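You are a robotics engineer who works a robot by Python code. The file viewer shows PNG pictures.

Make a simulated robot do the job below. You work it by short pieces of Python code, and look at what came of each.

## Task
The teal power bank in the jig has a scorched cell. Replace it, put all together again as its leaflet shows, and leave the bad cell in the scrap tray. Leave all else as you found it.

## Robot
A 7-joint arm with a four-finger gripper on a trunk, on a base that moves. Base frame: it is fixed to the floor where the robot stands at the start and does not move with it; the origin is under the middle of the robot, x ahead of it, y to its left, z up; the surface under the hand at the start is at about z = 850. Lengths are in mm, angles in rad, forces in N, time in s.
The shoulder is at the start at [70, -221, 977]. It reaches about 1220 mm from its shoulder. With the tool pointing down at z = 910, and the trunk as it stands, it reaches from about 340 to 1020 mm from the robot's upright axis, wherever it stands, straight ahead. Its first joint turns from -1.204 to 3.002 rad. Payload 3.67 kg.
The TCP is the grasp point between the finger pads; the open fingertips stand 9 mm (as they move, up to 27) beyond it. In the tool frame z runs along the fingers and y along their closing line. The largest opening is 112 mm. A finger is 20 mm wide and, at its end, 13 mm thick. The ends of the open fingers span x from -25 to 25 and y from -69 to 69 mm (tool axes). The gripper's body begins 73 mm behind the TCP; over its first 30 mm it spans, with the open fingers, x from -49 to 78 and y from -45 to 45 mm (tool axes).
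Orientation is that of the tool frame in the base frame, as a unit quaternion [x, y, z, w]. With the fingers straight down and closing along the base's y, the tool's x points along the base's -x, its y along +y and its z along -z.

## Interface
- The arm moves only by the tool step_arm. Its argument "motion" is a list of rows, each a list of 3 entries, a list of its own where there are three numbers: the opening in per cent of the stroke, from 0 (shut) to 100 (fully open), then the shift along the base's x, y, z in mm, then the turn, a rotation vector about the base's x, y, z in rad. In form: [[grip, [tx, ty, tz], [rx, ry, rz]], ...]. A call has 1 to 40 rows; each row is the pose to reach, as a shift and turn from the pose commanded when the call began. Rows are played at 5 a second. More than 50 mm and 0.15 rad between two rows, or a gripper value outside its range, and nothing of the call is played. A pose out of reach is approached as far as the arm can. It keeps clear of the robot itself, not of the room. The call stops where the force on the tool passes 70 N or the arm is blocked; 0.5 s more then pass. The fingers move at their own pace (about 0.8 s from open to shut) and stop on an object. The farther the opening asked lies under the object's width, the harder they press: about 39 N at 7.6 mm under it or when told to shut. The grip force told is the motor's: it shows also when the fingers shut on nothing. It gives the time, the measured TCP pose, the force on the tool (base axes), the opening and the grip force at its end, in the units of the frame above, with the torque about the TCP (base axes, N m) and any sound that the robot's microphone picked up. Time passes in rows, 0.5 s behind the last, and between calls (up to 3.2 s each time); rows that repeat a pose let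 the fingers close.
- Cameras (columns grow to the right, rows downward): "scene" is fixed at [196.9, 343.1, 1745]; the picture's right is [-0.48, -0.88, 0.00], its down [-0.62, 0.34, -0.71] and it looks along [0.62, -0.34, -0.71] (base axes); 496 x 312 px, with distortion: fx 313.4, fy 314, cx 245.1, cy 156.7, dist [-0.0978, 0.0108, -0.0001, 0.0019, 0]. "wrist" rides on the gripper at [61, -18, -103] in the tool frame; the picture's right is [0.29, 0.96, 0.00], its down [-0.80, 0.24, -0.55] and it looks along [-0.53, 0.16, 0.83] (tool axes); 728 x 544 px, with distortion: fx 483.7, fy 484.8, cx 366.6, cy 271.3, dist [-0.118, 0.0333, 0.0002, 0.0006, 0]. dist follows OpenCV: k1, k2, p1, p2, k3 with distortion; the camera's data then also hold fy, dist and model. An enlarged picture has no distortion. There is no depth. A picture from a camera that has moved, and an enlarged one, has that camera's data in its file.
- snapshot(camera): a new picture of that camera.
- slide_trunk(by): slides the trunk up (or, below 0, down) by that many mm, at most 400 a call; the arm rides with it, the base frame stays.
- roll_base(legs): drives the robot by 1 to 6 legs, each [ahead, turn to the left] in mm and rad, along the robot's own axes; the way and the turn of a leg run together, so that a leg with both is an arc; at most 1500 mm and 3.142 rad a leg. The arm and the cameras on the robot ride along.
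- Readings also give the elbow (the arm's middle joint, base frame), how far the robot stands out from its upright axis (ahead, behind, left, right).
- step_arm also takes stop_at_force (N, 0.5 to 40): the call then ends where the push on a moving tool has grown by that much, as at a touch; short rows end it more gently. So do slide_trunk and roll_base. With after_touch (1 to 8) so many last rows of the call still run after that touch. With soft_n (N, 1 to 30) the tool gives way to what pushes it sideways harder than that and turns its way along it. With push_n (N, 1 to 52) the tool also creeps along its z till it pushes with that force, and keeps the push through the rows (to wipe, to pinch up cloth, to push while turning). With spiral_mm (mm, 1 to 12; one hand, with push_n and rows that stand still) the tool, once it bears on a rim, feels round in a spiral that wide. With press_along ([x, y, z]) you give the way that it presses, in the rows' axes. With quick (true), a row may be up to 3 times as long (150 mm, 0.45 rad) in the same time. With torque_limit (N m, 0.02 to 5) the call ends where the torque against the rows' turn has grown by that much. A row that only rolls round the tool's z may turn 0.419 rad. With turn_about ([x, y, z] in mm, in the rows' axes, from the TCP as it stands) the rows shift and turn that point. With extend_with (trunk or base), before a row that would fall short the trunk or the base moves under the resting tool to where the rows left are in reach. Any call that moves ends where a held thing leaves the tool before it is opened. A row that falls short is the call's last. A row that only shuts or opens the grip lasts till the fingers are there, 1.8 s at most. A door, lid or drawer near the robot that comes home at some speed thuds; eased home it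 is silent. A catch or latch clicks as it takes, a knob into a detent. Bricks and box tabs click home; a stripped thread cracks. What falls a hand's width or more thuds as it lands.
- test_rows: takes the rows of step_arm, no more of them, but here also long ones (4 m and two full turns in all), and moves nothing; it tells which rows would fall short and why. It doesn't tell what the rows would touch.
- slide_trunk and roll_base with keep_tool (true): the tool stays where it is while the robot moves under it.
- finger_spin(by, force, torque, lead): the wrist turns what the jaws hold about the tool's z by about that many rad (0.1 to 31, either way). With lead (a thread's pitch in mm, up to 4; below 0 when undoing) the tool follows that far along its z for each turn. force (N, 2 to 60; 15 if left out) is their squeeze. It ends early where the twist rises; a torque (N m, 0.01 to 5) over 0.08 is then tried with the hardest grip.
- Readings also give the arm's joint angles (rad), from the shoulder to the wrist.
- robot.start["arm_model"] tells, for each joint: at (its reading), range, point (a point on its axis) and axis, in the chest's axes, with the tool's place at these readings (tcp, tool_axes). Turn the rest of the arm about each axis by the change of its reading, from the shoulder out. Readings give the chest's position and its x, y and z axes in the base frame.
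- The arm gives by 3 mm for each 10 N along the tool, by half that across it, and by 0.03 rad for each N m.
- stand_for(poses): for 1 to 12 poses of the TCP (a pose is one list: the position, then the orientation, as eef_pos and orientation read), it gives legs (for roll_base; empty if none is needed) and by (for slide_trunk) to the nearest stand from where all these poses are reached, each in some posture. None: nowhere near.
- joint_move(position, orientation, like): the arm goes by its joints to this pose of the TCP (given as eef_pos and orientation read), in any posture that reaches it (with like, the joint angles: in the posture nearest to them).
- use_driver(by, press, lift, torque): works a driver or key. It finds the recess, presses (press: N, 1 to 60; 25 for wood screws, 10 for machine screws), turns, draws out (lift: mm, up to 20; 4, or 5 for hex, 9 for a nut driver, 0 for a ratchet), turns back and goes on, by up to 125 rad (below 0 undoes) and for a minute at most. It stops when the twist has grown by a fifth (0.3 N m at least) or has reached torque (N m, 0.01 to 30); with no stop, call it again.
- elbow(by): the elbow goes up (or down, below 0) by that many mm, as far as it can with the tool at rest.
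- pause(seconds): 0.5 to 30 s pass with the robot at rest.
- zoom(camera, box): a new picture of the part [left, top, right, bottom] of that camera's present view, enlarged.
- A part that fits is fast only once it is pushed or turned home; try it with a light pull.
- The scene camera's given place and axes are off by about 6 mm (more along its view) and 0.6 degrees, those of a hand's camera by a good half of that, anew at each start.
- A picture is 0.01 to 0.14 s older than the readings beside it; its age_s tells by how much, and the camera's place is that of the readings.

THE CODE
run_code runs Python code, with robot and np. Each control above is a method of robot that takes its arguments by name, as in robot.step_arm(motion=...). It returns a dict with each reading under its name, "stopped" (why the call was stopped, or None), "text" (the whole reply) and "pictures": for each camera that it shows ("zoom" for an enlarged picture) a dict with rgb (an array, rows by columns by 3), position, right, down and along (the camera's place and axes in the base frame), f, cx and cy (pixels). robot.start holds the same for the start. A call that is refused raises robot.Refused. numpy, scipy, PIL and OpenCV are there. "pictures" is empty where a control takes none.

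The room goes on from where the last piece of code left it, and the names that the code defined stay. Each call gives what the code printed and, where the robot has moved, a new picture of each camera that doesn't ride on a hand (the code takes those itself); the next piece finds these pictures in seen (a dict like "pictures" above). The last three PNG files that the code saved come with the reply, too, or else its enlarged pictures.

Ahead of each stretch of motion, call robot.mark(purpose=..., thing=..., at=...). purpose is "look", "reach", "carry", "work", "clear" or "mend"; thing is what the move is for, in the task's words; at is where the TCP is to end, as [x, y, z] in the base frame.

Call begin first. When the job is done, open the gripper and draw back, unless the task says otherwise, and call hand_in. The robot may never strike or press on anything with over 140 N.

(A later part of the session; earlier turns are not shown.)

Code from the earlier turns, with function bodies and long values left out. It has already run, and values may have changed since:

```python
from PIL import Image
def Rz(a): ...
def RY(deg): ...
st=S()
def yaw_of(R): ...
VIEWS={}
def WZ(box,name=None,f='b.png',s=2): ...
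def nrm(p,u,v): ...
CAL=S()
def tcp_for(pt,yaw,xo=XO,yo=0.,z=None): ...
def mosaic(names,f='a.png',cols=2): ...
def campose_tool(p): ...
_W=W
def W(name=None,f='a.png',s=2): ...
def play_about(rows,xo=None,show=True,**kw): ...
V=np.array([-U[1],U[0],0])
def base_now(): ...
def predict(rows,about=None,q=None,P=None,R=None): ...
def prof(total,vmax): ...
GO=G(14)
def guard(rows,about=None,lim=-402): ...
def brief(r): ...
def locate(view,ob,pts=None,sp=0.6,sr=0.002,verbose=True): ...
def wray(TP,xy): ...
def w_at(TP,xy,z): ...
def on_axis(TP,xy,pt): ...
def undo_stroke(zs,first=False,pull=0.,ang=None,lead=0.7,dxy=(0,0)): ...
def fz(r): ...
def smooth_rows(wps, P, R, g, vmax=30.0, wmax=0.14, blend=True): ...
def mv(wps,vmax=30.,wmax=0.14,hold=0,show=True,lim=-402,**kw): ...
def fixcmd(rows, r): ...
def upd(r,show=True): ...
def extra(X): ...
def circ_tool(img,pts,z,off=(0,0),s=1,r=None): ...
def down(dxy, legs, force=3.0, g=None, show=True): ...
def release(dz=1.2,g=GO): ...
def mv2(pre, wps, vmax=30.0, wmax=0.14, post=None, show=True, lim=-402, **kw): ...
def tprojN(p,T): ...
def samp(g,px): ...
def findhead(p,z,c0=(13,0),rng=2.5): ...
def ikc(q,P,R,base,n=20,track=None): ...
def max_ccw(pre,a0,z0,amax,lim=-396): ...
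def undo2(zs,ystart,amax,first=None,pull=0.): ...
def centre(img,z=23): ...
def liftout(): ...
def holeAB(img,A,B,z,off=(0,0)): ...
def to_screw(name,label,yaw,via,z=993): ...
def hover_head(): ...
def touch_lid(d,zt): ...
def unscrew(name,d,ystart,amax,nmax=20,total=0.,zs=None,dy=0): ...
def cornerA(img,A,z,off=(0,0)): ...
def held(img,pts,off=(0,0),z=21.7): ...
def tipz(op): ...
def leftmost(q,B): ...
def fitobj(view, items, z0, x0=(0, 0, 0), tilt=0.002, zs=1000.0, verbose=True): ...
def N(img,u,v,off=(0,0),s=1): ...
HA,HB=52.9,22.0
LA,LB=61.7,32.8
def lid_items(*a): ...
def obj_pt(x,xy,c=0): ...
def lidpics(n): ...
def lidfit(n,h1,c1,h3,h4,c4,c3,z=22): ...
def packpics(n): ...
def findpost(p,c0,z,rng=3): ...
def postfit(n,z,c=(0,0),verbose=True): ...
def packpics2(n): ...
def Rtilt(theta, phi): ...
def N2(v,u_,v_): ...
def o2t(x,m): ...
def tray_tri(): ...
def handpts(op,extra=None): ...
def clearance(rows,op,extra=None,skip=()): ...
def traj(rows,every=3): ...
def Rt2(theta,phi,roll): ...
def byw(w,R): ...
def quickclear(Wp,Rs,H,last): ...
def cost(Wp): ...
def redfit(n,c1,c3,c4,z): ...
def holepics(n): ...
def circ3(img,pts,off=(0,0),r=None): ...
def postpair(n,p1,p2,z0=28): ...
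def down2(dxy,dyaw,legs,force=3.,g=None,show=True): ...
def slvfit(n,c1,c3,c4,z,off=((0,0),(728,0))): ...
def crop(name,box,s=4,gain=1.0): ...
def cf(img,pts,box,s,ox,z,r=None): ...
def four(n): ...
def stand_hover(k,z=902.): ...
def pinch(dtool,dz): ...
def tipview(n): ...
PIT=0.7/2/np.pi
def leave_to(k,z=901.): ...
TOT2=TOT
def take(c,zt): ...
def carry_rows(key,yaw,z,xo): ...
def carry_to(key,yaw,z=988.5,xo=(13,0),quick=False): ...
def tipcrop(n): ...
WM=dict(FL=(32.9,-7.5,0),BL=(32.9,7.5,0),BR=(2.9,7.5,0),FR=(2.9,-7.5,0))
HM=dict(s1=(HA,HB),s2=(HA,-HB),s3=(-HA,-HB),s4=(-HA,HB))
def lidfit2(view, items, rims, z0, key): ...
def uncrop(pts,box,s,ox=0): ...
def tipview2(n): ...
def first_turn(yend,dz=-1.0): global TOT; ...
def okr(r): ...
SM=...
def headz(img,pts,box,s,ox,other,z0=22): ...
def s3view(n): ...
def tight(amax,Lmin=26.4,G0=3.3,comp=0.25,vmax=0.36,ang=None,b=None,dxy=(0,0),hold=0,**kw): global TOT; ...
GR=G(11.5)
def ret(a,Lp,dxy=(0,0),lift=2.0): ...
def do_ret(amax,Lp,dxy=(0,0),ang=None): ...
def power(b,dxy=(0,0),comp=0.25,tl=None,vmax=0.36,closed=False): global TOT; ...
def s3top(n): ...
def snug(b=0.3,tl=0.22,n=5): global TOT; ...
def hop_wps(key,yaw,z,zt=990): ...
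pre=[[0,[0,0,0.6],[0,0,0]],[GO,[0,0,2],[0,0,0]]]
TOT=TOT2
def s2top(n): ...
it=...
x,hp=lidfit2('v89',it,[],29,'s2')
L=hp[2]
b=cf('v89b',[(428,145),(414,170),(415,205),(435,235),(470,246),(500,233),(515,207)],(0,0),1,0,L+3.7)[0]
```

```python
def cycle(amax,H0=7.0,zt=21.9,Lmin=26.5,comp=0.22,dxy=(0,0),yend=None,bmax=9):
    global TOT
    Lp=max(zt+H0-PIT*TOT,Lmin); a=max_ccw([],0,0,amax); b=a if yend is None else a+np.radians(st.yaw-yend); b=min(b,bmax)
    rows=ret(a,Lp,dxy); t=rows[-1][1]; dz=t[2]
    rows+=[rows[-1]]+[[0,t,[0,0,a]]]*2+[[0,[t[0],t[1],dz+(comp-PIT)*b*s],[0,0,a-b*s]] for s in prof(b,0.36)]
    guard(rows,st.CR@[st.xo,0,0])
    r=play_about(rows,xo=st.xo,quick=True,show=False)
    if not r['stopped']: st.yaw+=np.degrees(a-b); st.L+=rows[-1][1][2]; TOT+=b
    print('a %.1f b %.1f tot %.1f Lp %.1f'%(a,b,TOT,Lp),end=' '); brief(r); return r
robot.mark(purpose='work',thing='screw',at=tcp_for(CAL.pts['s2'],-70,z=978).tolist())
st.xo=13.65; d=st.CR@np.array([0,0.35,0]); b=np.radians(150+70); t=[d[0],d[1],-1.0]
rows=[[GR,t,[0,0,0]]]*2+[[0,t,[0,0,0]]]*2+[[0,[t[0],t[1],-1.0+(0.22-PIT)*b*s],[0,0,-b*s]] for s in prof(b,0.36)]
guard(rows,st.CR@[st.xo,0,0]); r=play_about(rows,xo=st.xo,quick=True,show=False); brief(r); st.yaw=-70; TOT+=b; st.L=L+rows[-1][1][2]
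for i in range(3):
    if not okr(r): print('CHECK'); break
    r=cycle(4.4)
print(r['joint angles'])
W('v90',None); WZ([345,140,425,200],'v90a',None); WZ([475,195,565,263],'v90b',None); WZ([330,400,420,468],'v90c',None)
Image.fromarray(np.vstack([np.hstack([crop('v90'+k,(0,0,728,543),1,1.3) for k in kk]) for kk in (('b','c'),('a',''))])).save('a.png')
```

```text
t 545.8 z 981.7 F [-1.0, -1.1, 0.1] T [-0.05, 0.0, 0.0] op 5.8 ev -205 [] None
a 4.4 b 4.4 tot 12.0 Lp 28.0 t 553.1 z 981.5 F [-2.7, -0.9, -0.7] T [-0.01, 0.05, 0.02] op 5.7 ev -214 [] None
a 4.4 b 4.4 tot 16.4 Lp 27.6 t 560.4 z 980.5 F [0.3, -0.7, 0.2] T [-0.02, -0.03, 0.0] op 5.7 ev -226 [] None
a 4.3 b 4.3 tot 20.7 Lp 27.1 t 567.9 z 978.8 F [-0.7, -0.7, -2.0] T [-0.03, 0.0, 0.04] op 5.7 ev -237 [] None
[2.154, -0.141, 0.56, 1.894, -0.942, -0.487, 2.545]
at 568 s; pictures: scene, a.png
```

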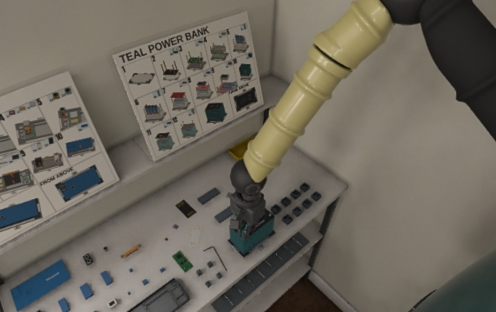

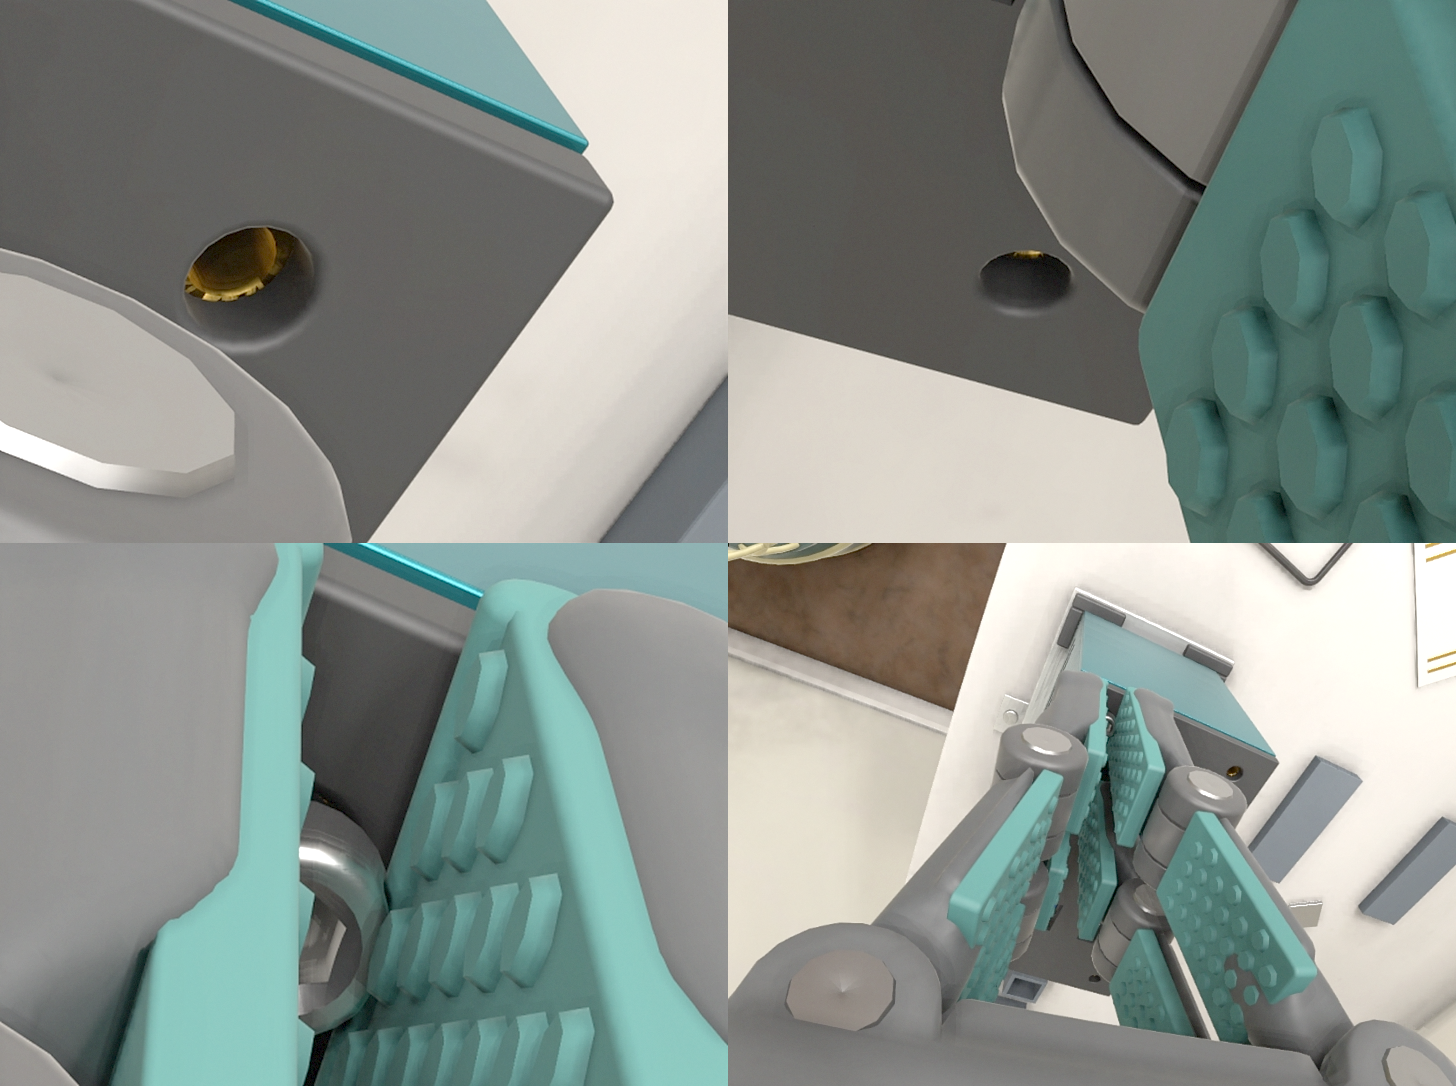

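```python
it=[((HA,HB,0.3),N('v90b',249,286)),((LA,LB,0),N('v90b',615,199)),((-HA,HB,0.15),N('v90c',1025,280,(728,0))),((-LA,LB,0),N('v90c',1141,426,(728,0)))]
x,hp=lidfit2('v90',it,[],27.5,'s2'); print(st.L)
assert abs(hp[2]-st.L)<1.2
r=cycle(4.2)
assert okr(r)
r,a=do_ret(4.2,26.5)
WZ([315,115,455,225],'ta','a.png',1); c,s,_=findhead(VIEWS['ta'],22.2); print(c,s)
assert s>0.38 and abs(c[1])<1.2 and 11.5<c[0]<16
st.xo=c[0]; d=st.CR@np.array([0,c[1]*0.7,0])
r=power(a,d[:2],tl=0.12,vmax=0.25,comp=0.22)
```

```text
hole in tool [13.29 -0.5  27.03] turn vs nominal 0.12 res [-0.3 -1.2  0.2  1.1  0.6  0.  -0.4  0.1  0.1  0.1 -0.3]
27.535368616291763
a 4.2 b 4.2 tot 24.9 Lp 26.6 t 575.1 z 979.1 F [-0.2, -3.0, 0.3] T [-0.03, -0.04, 0.06] op 5.7 ev -255 [] None
ret 4.1 t 578.9 z 978.6 F [-0.3, -0.4, 0.5] T [0.02, 0.01, 0.0] op 12.1 ev -394 [] None
[13.815 -0.345] 0.4480157522442394
b 4.05 tot 29.0 t 583.8 z 978.3 F [-0.3, 1.4, 1.2] T [-0.02, -0.02, 0.03] op 5.9 ev -268 [] stopped in row 20: the torque grew by the amount asked; the commanded pose is now the measured one
at 584 s; pictures: scene, a.png
```

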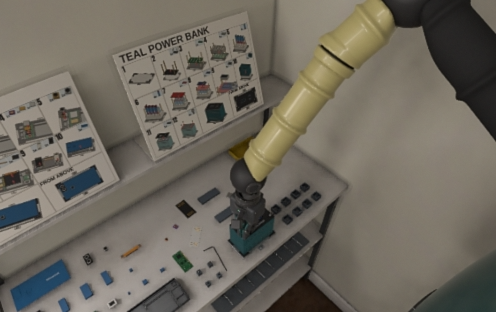

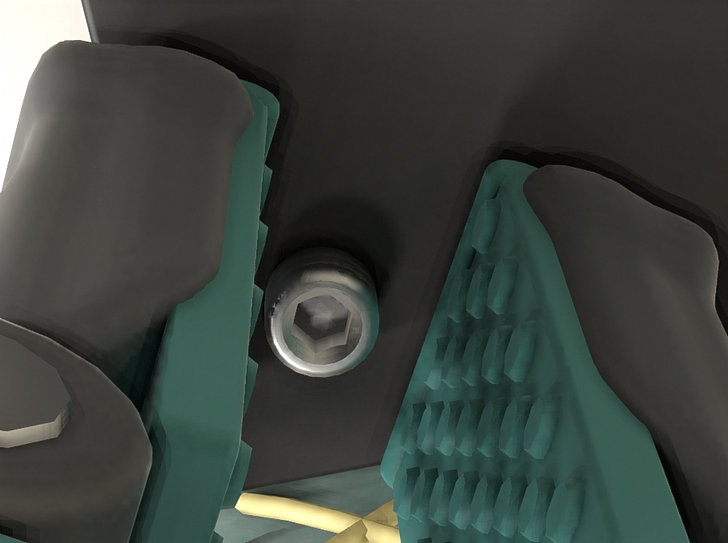

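```python
WZ([345,140,425,200],'v91a',None)
r=snug()
WZ([345,140,425,200],'v92a',None)
Image.fromarray(np.hstack([crop(n,(270,200,430,490),3,1.2) for n in ('v90a','v91a','v92a')])).save('a.png')
```

```text
b 0.30 tot 29.3 torque about screw 0.024 t 586.1 z 979.3 F [0.3, 0.1, 1.2] T [-0.02, 0.0, 0.02] op 6.5 ev -243 ['mean force: [1.69, -1.32, 1.01]'] None
at 586 s; pictures: scene, a.png
```

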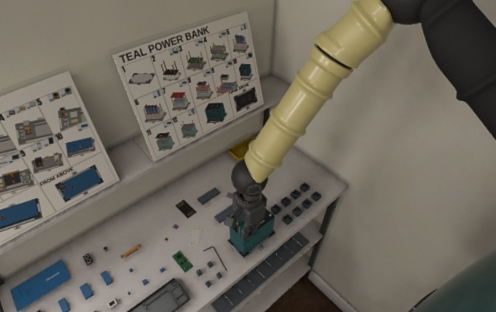

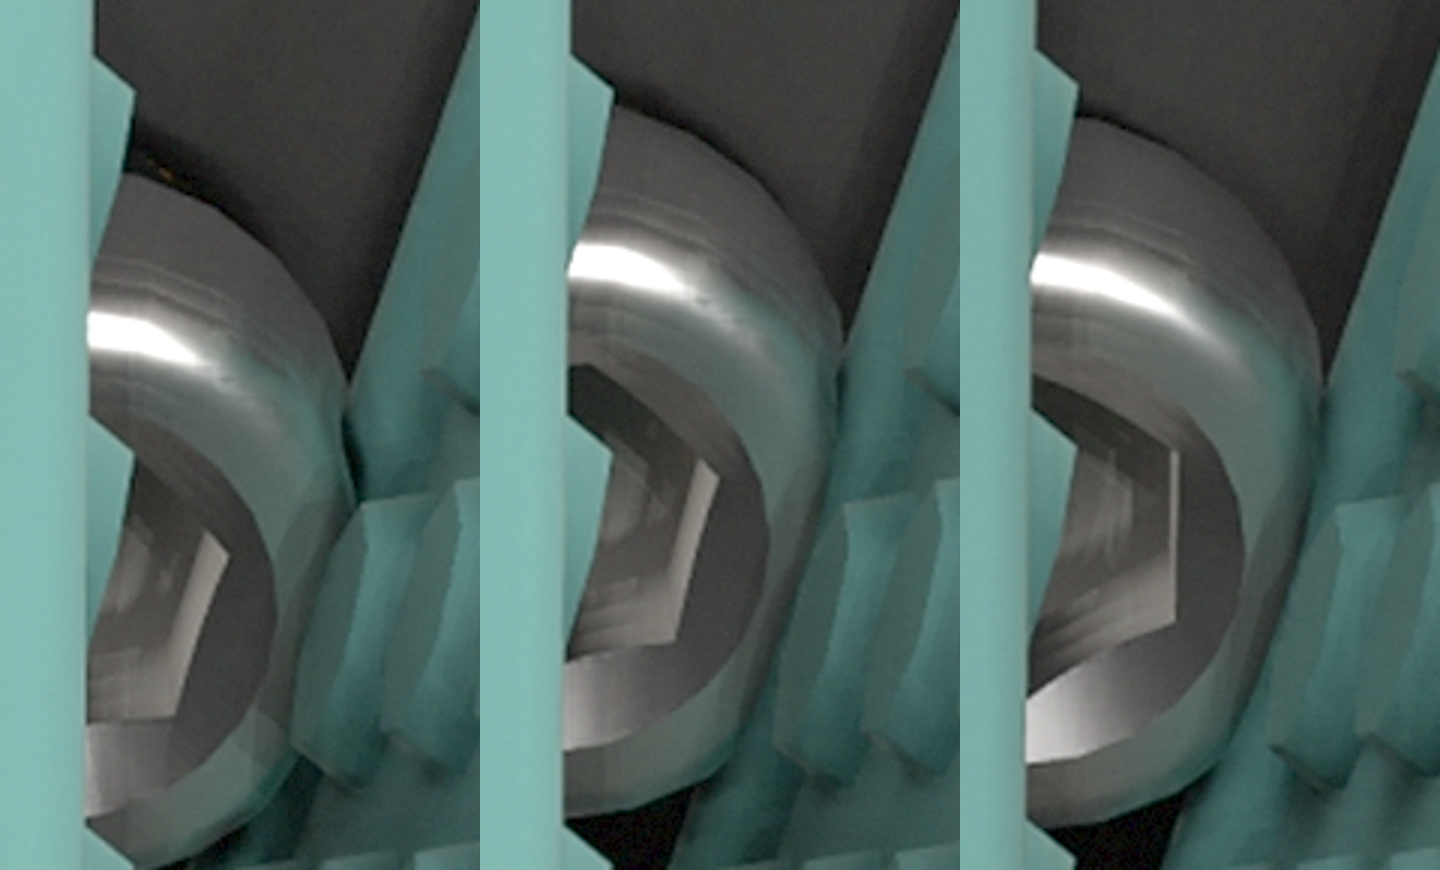

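```python
c,zt=leave_to('ha')
```

```text
t 589.0 P [613.6 212.9 900.1] yaw -77.50 F [-0.2, 0.2, 0.7] T [0.0, -0.01, 0.02] op 14.1 gf 0.1 stop: None []
  ev -169 wrist u max 644
[10.97   0.595] 0.37640301196957016 [319.59950944 401.56342562] 32.727396039572454
at 589 s; pictures: scene, a.png
```

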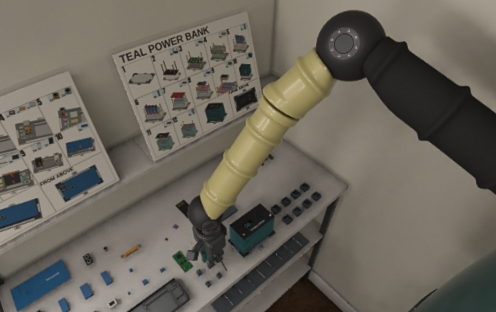

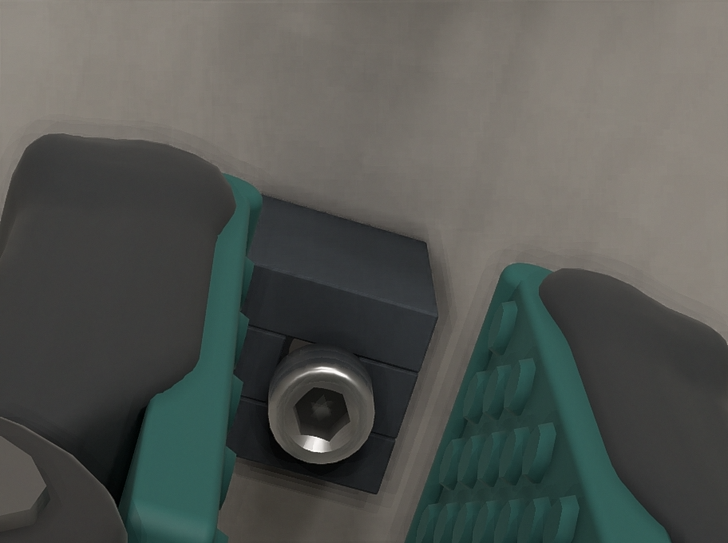

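```python
zt=33.2
c,s,px=findhead(VIEWS['hova'],zt,c0=(10.5,0.5)); print(c,s,px); assert s>0.45
take(c,zt)
```

```text
[9.875 1.03 ] 0.45175649146221675 [320.9906891  416.56526015]
t 590.1 P [612.6 210.6 890.5] yaw -77.50 F [0.6, 0.5, 0.0] T [0.02, -0.01, 0.01] op 14.1 gf 0.1 stop: None []
head [12.81  0.5 ] 0.4623572887054934
t 591.3 P [612.6 210.5 890.3] yaw -77.50 F [-1.2, 0.4, 2.9] T [-0.01, 0.03, -0.03] op 6.7 gf 38.8 stop: None ['mean force: [-0.8, -0.33, 3.01]']
at 591 s; pictures: scene, a.png
```

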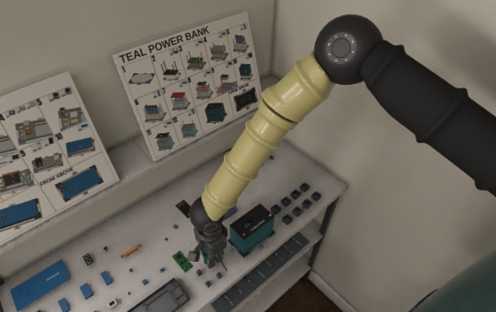

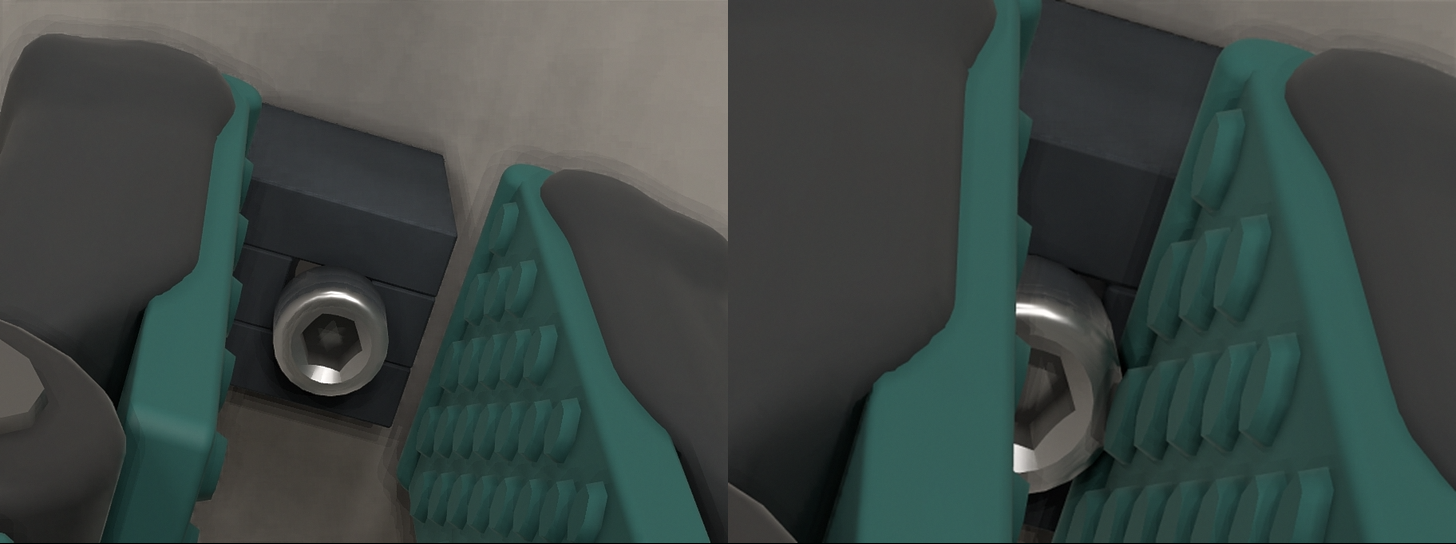

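```python
best=None
for yaw in (150,130,110,90,70,50):
    rows,_=smooth_rows(carry_rows('s1',yaw,988.0,(13,0)),st.CP,st.CR,0,28,0.3); p=predict(rows); print(yaw,round(p['ev']),round(p['wu']),p['q'].round(2))
    if best is None and p['ev']>-396: best=yaw
r=carry_to('s1',best,z=988.0,quick=True)
W('v93','b.png'); WZ([345,140,425,200],'v93a',None); tipcrop('v93a')
```

```text
150 -401 663 [ 1.8   0.17  1.01  1.8  -1.45 -1.02 -1.09]
130 -393 663 [ 1.81  0.16  0.99  1.79 -1.43 -1.   -0.75]
110 -386 664 [ 1.82  0.14  0.98  1.77 -1.41 -0.99 -0.41]
90 -379 665 [ 1.84  0.13  0.96  1.76 -1.38 -0.97 -0.08]
70 -372 666 [ 1.86  0.11  0.93  1.75 -1.35 -0.94  0.25]
50 -366 669 [ 1.88  0.1   0.9   1.74 -1.32 -0.92  0.58]
t 595.2 P [636.6 133.6 987.2] yaw 129.95 F [0.7, 0.2, -0.1] T [-0.06, -0.03, 0.02] op 6.7 gf 38.0 stop: None []
  ev -389 wrist u max 663
[1.813, 0.154, 0.991, 1.789, -1.431, -1.002, -0.742]
at 595 s; pictures: scene, b.png, a.png
```

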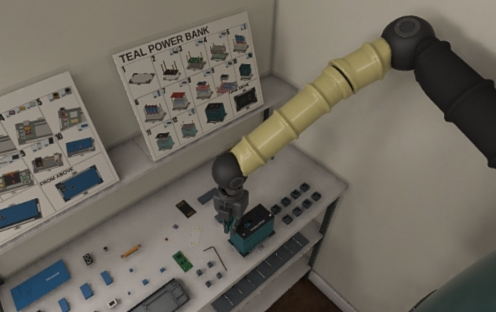

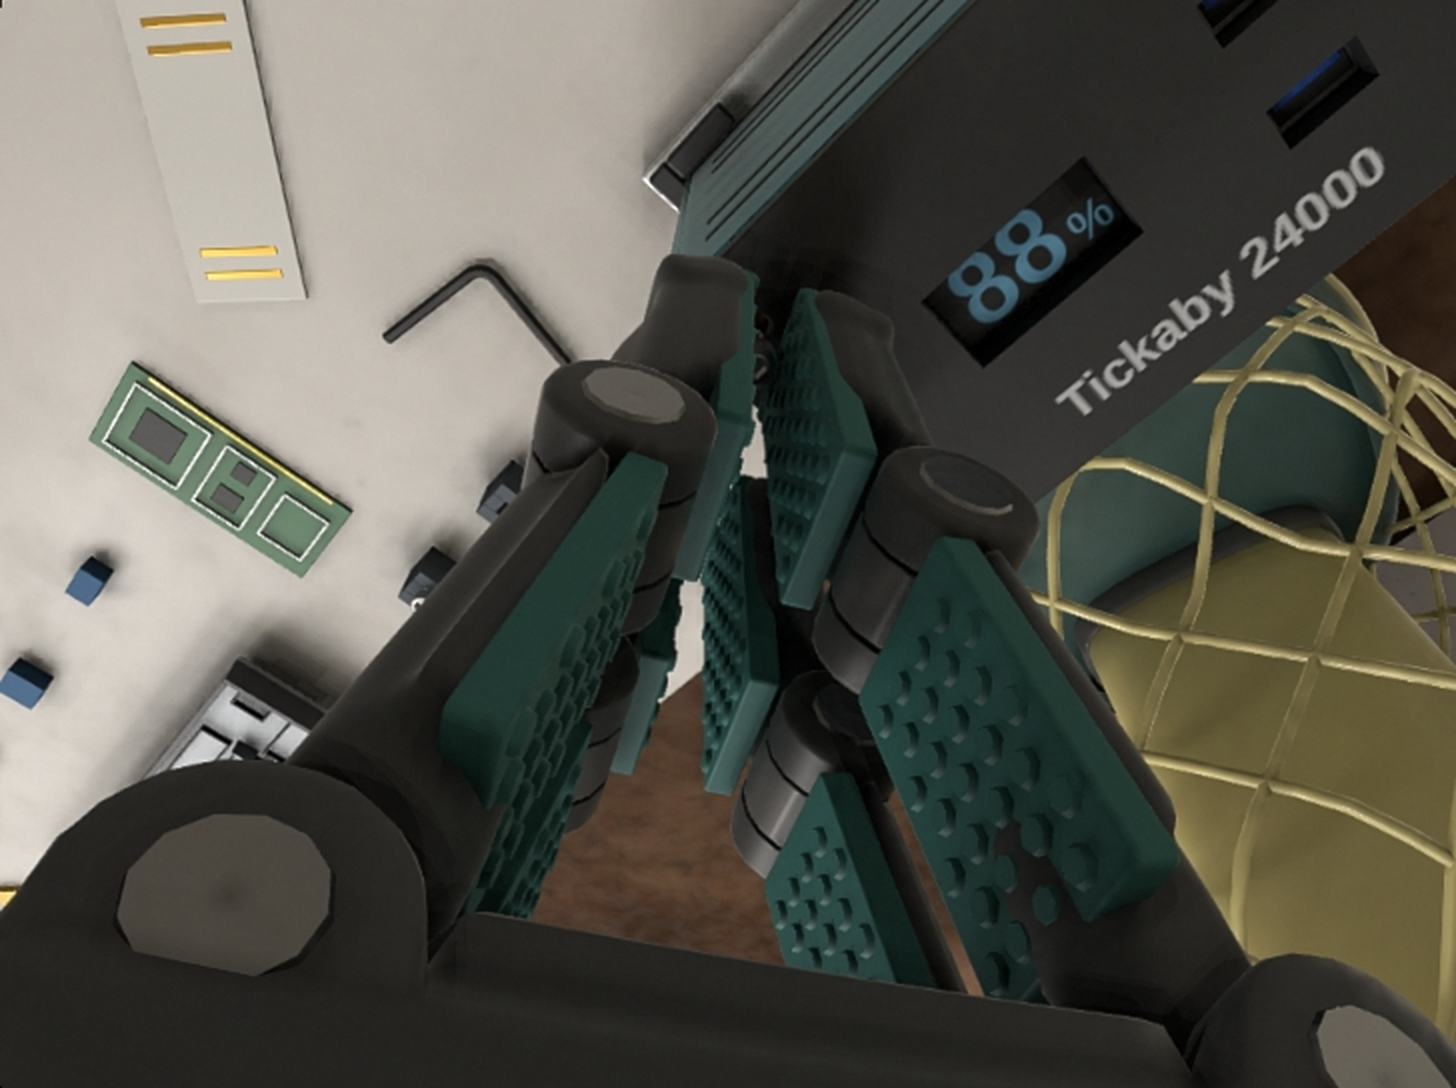

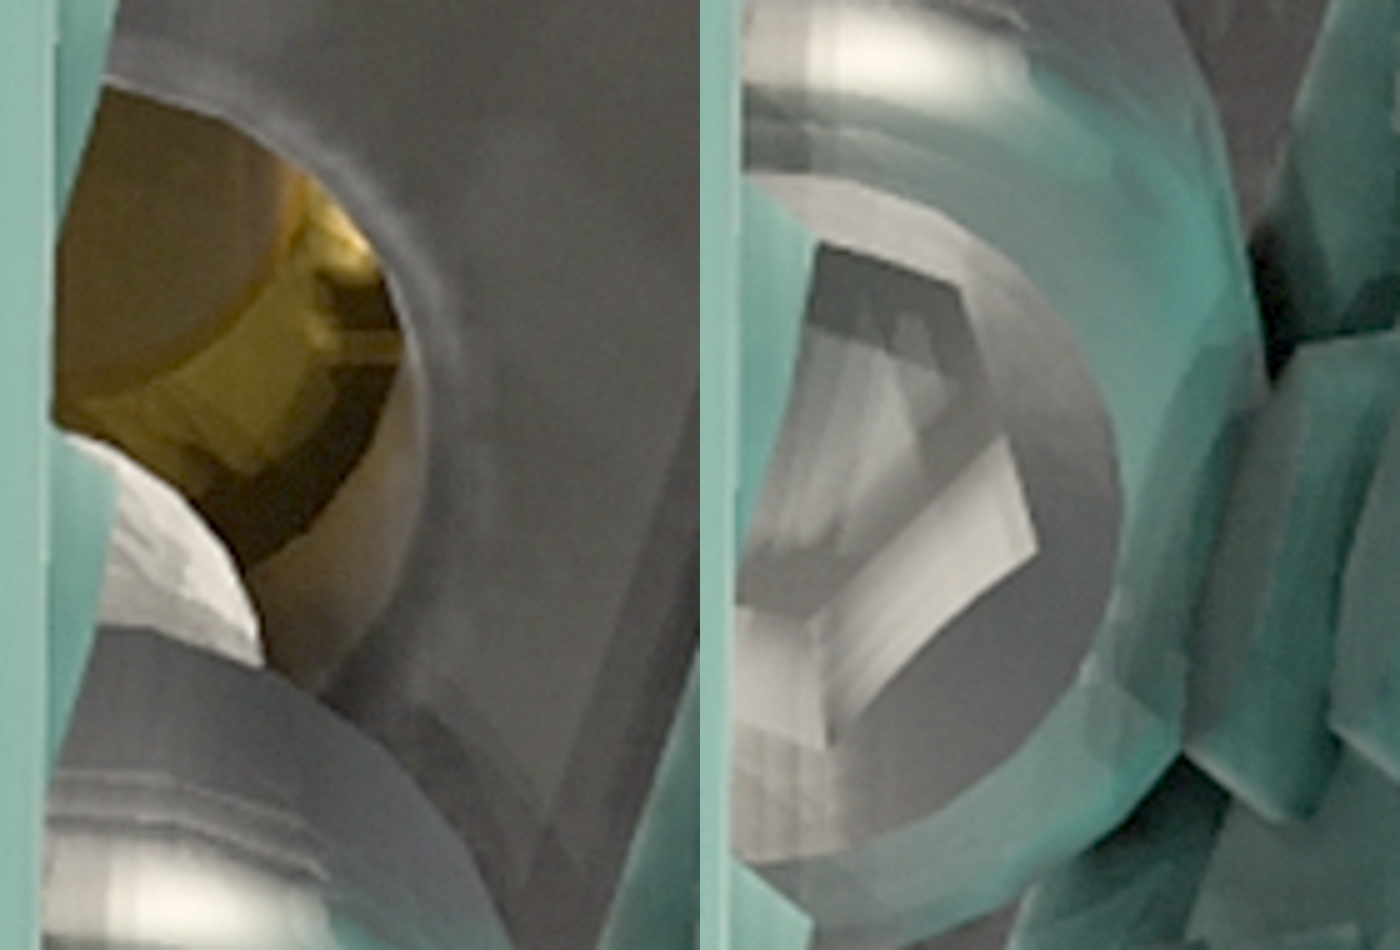

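```python
WZ([445,72,595,190],'v93b',None); WZ([590,0,700,82],'v93c',None)
Image.fromarray(np.hstack([np.pad(crop(n,(0,0,728,543),1,1.3),((0,543-min(543,VIEWS[n]['rgb'].shape[0])),(0,728-VIEWS[n]['rgb'].shape[1]),(0,0))) for n in ('v93b','v93c')])).save('a.png')
```

```text
at 595 s; pictures: a.png
```

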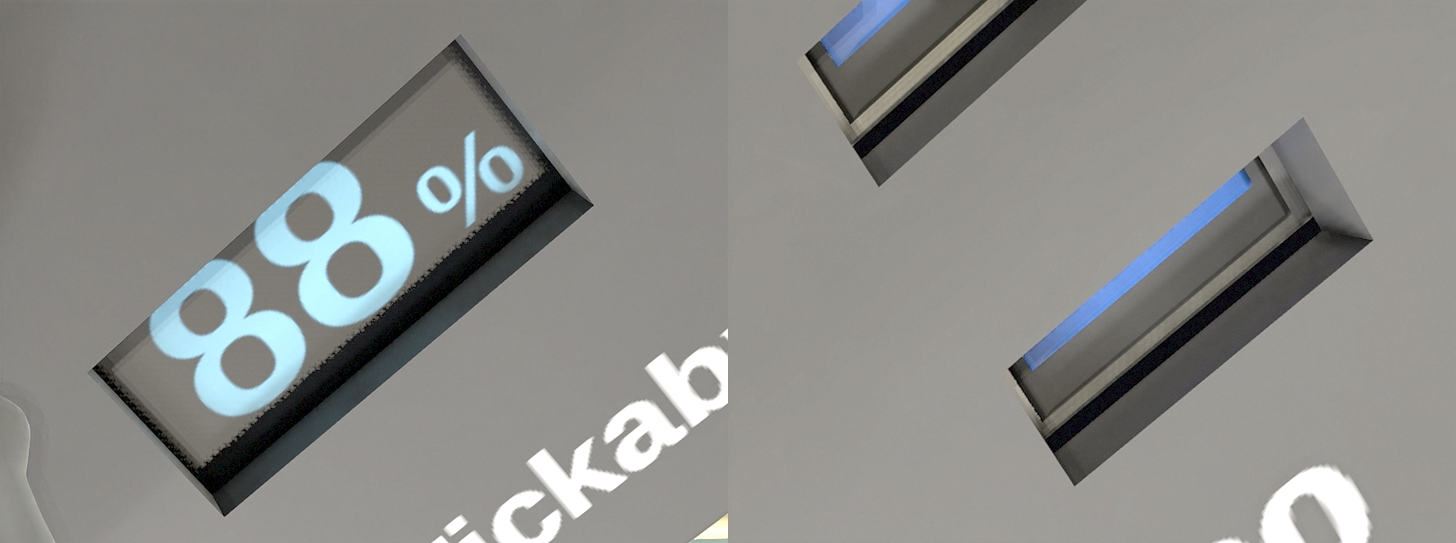

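```python
it=[(WM[k],N('v93b',*p)) for k,p in dict(BL=(87,372),BR=(461,34),FR=(594,205),FL=(224,517)).items()]
it+=[(SM[k],N('v93c',*p,(728,0))) for k,p in dict(b2=(796,62),b1=(879,187),f2=(1004,373),f3=(1304,117),f4=(1373,240),f1=(1075,486)).items()]
rim=uncrop([(110,80),(210,113),(300,165),(370,245),(410,330),(427,420),(420,510),(388,600),(335,670)],(280,130),5)
x,hp=lidfit2('v93',it,[('s1','v93a',rim)],35.8,'s1'); L=hp[2]
print('bore',cf('v93a',[(295,175),(285,245),(255,300),(205,350),(140,390),(70,408)],(280,130),5,0,L+3.7,r=1.8))
print('expected bore',o2t(x,(HA-0.53,HB+0.49,3.7)))
print('head',cf('v93a',[(750,172),(850,180),(950,220),(1030,285),(1090,370),(1120,470),(1120,570),(1090,660),(1030,745),(950,808),(850,850),(760,862)],(280,300),5,700,21.8)[0].round(2))
print('tip',cf('v93a',[(65,432),(120,450),(185,500),(230,565),(255,625)],(280,130),5,0,33.0,r=2.0))
```

```text
hole in tool [13.59  0.12 35.28] turn vs nominal 0.38 res [-0.2 -0.2 -0.8 -0.  -0.5  0.3 -0.2 -0.6  1.1 -1.4  1.3  0.  -1.4 -0.6
 -1.2  0.   0.3  1.2  0.8  0.1  0.8  0.   0.2 -0.1 -0.3 -0.2 -0.1  0.1
 -0.3 -0.6  0.1 -0.4]
bore (array([14.25466287, -0.1942436 ,  1.79993375]), array([-0.03,  0.02,  0.02, -0.  ,  0.  , -0.01, -0.  ]))
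expected bore [14.27229399 -0.05595643 38.98183665]
head [12.81  0.08  2.28]
tip (array([12.61566595, -0.28859508,  1.99997428]), array([-0.02,  0.02,  0.01, -0.01, -0.01, -0.  ]))
at 595 s; pictures: none, as the robot has not moved
```

```python
d=st.CR@np.array([1.1,0.12,0])
r=down(d[:2],[(0.9,0.3)],force=2.5)
W('v94',None); WZ([345,140,425,200],'v94a',None); WZ([445,72,595,190],'v94b',None); tipview2('v94')
```

```text
t 595.9 P [638.8 132.4 987.2] yaw 129.84 F [-0.3, -0.1, 0.6] T [0.01, 0.01, -0.01] op 6.7 gf 38.5 stop: None []
at 596 s; pictures: scene, a.png
```

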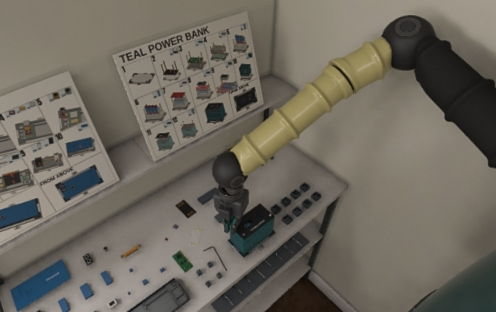

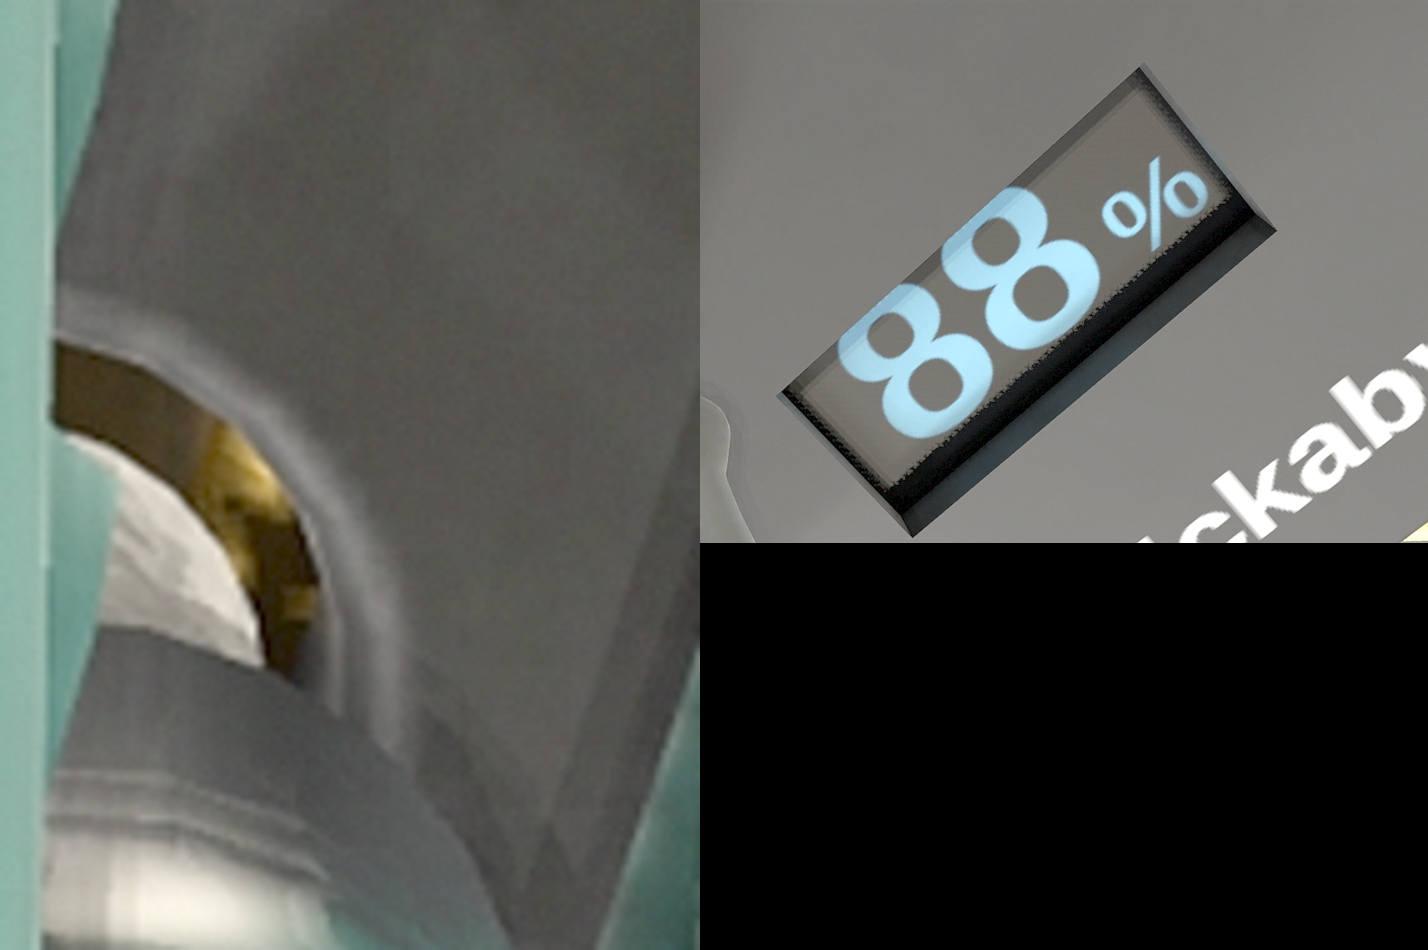

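```python
it=[(WM[k],N('v94b',*p,(700,0))) for k,p in dict(BL=(776,396),BR=(1143,62),FR=(1277,230),FL=(913,538)).items()]
rim=uncrop([(60,337),(130,362),(215,415),(285,495),(325,580),(340,660),(338,710)],(280,130),5)
x,hp=lidfit2('v94',it,[('s1','v94a',rim)],34.4,'s1'); print('expected bore',o2t(x,(HA-0.53,HB+0.49,3.7)))
```

```text
hole in tool [11.73  0.1  35.43] turn vs nominal 0.36 res [-0.5 -0.6  0.7 -0.2  0.   0.2 -0.7 -0.4  0.4  0.2  0.1 -0.1 -0.1 -0.1
 -0.2 -0.2 -0.1  0.7]
expected bore [12.41334206 -0.08592138 39.13635673]
at 596 s; pictures: none, as the robot has not moved
```

```python
d=st.CR@np.array([-0.3,0.1,0])
r=down(d[:2],[(0.9,0.3)],force=2.5)
W('v95',None); WZ([345,140,425,200],'v95a',None); WZ([445,80,595,198],'v95b',None); tipview2('v95')
```

```text
t 596.7 P [636.8 132.7 985.5] yaw 129.84 F [0.2, 1.3, 0.9] T [0.0, 0.0, 0.0] op 6.7 gf 39.0 stop: None []
at 597 s; pictures: scene, a.png
```

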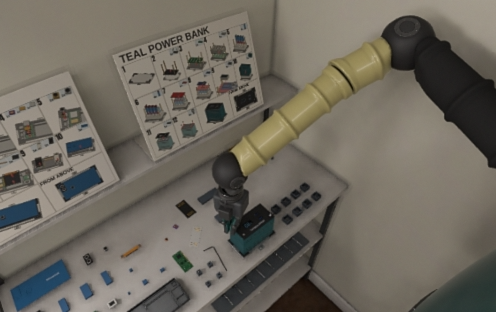

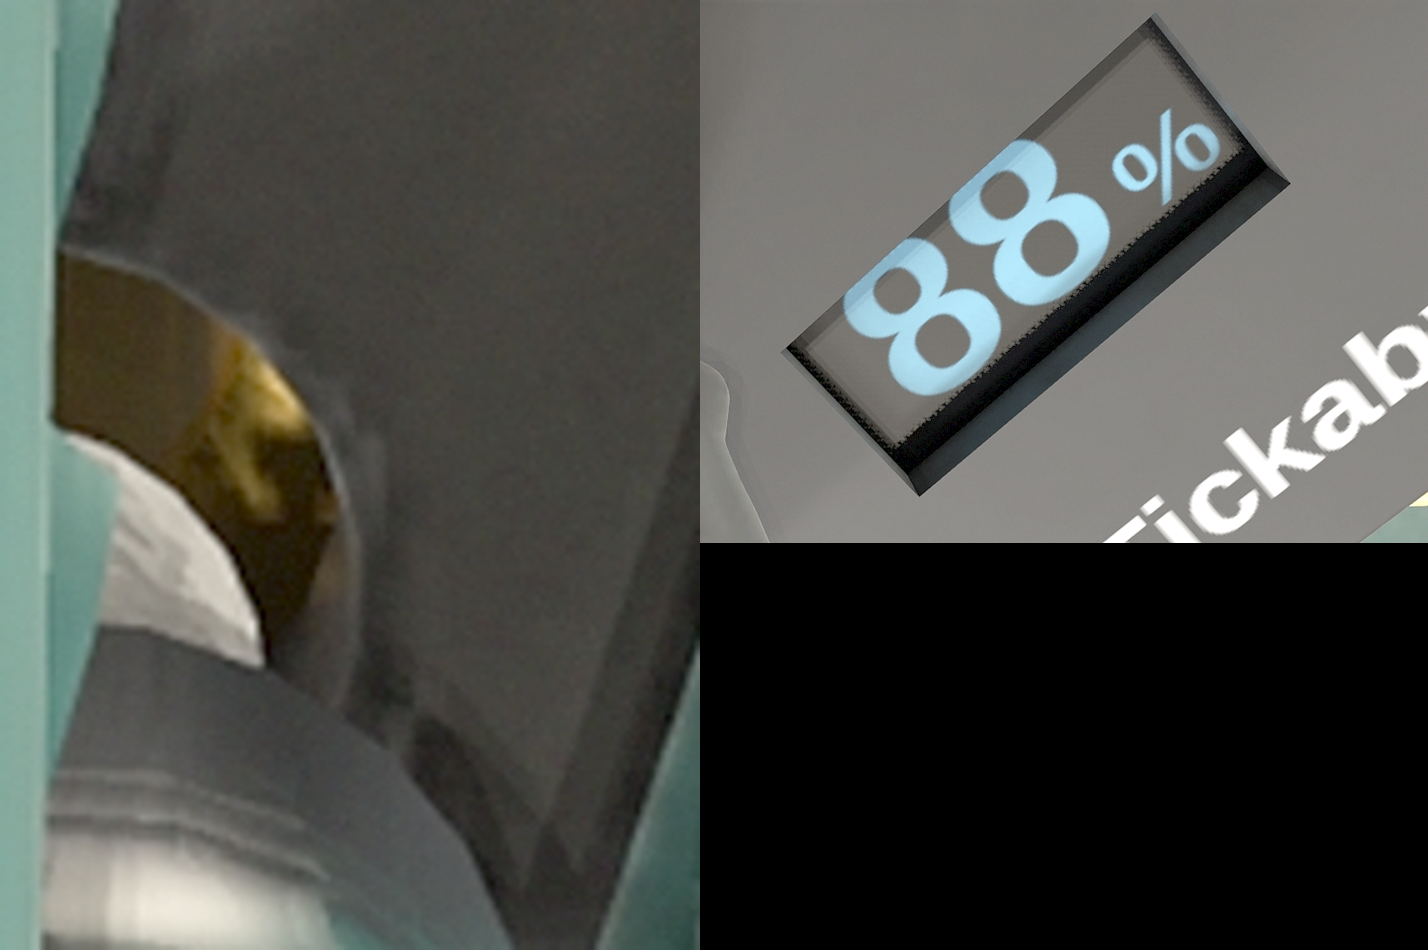

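```python
it=[(WM[k],N('v95b',*p,(700,0))) for k,p in dict(BL=(780,352),BR=(1155,12),FR=(1291,183),FL=(919,497)).items()]
rim=uncrop([(62,250),(145,273),(235,330),(305,410),(345,495),(360,580),(355,660),(345,700)],(280,130),5)
x,hp=lidfit2('v95',it,[('s1','v95a',rim)],34.4,'s1'); print('expected bore',o2t(x,(HA-0.53,HB+0.49,3.7)))
```

```text
hole in tool [12.73 -0.12 34.32] turn vs nominal 0.38 res [ 0.2 -0.5  0.6 -0.2 -0.4  0.5 -0.2 -0.7  0.1  0.3  0.1  0.  -0.  -0.1
 -0.  -0.  -0.2 -0.1 -0. ]
expected bore [13.41216858 -0.29769967 38.02180601]
at 597 s; pictures: none, as the robot has not moved
```

```python
def insert(dtool,depth=8,force=3.):
    d=st.CR@np.r_[dtool,0]; rows=[]
    for z in np.arange(0.7,depth+0.01,0.7):
        s=np.clip((z-1.0)/1.5,0,1); rows.append([0,[d[0]*s,d[1]*s,-float(z)],[0,0,0]])
    za=np.mean([st.P[2],campose_tool(_W(None,None))[0][2]])
    r=robot.step_arm(motion=rows,stop_at_force=force); upd(r)
    if r['stopped']:
        dz=za-np.mean([st.P[2],campose_tool(_W(None,None))[0][2]]); print('  went down',round(dz,2)); st.CP=st.CP+[d[0],d[1],-dz]
    else: st.CP=st.CP+rows[-1][1]
    return r
r=insert([0.2,-0.05])
W('v96',None); WZ([345,140,425,200],'v96a',None); WZ([450,80,600,198],'v96b',None); tipview2('v96')
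```

```text
t 598.8 P [635.7 130.9 980.3] yaw 129.84 F [-0.4, 0.8, -0.5] T [0.03, 0.03, 0.01] op 6.7 gf 38.4 stop: stopped in row 8: the force on the tool changed by as much as was asked; the commanded pose now lies on the row's line, as far along as the tool got []
  went down 5.42
at 599 s; pictures: scene, a.png
```

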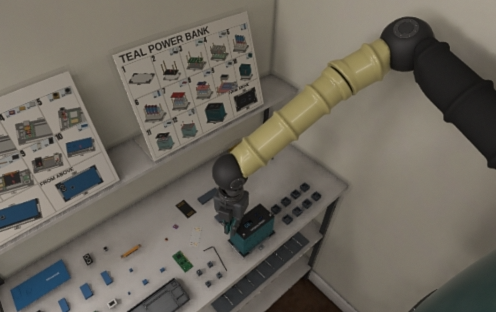

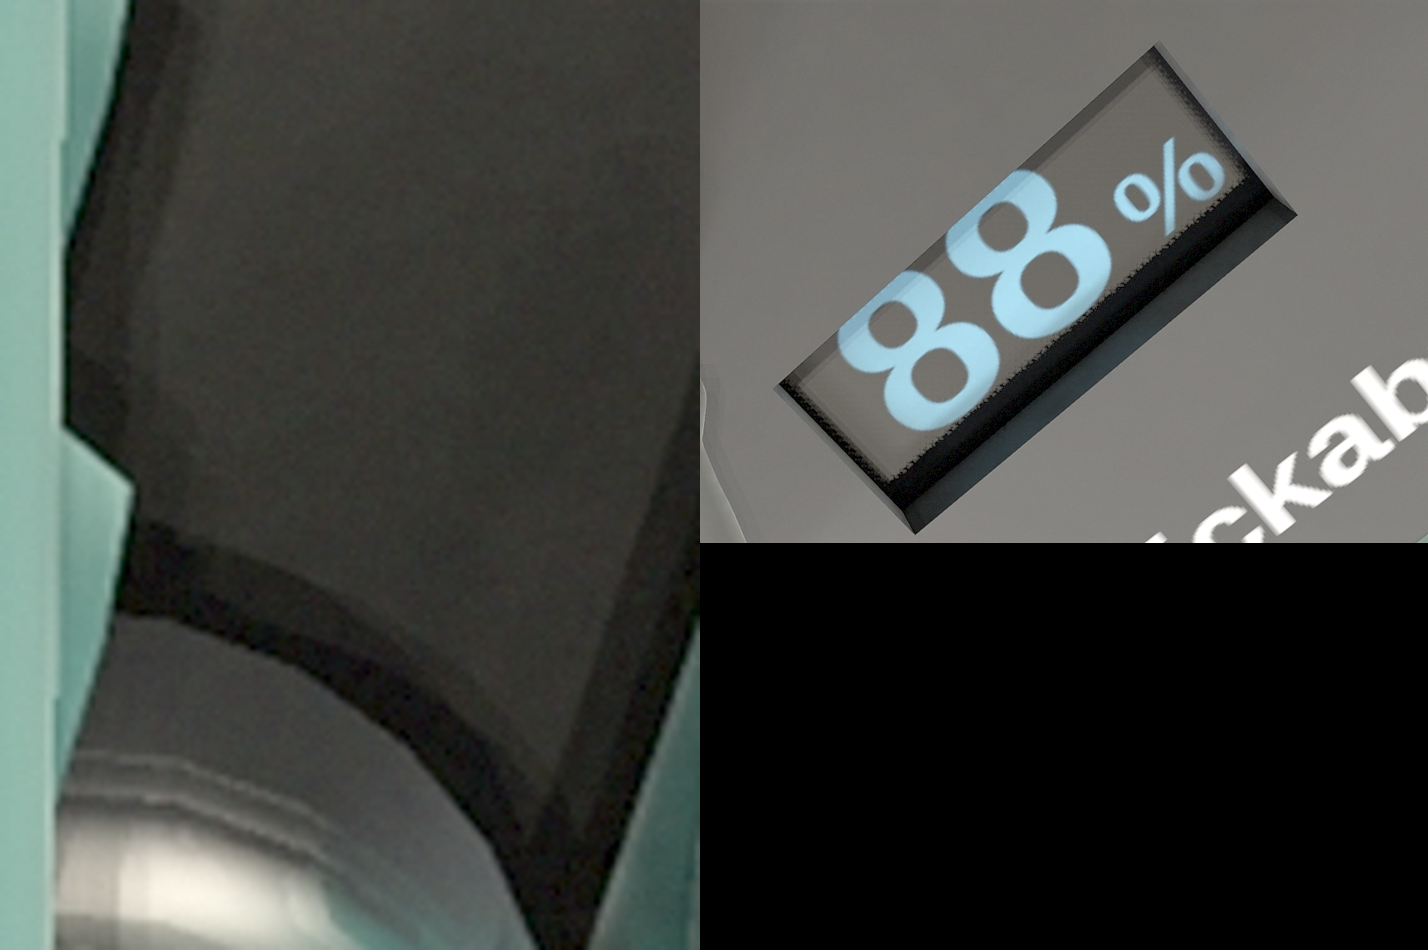

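```python
it=[(WM[k],N('v96b',*p,(700,0))) for k,p in dict(BL=(773,388),BR=(1159,41),FR=(1298,215),FL=(915,535)).items()]
it+=[((HA-0.53,HB+0.49,-7.1),nrm(VIEWS['v96a'],*tprojN(VIEWS['v96a'],np.array([12.9,0.1,21.8]))))]
x,hp=lidfit2('v96',it,[],28.9,'s1')
def first_turn(yend,dz=-0.7,pull=1.6,comp=0.15):
    global TOT
    b=np.radians(st.yaw-yend)
    rows=[[0,[0,0,dz],[0,0,0]]]+[[0,[0,0,dz+(comp-PIT)*b*s],[0,0,-b*s]] for s in prof(b,0.36)]
    rows+=[[0,[0,0,rows[-1][1][2]+pull],[0,0,-b]]]*3
    guard(rows,st.CR@[st.xo,0,0])
    r=play_about(rows,xo=st.xo,quick=True); st.yaw=yend; TOT=b; st.L+=rows[-1][1][2]; print(r['joint angles'],int(np.array(r['elbow'])@V),'L',st.L); return r
st.L=hp[2]; st.xo=12.9
robot.mark(purpose='work',thing='screw',at=tcp_for(CAL.pts['s1'],-85,z=979).tolist())
r=first_turn(-85); print(max_ccw([],0,0,4.2))
W('v97','a.png',1)
```

```text
hole in tool [12.04  0.35 29.24] turn vs nominal 0.09 res [-0.1  0.4  0.3 -0.3 -0.3  0.2  0.1 -0.2  0.   0.  -0.1  0.   0.3]
t 602.1 P [646.4 108.4 981.4] yaw -85.06 F [-0.6, 0.3, -4.4] T [-0.04, 0.01, 0.01] op 6.7 gf 38.2 stop: None ['mean force: [0.73, -1.19, -3.53]']
[2.093, -0.089, 0.604, 1.792, -0.955, -0.592, 2.749] -269 L 30.287122346897736
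4.000000000000002
at 602 s; pictures: scene, a.png
```

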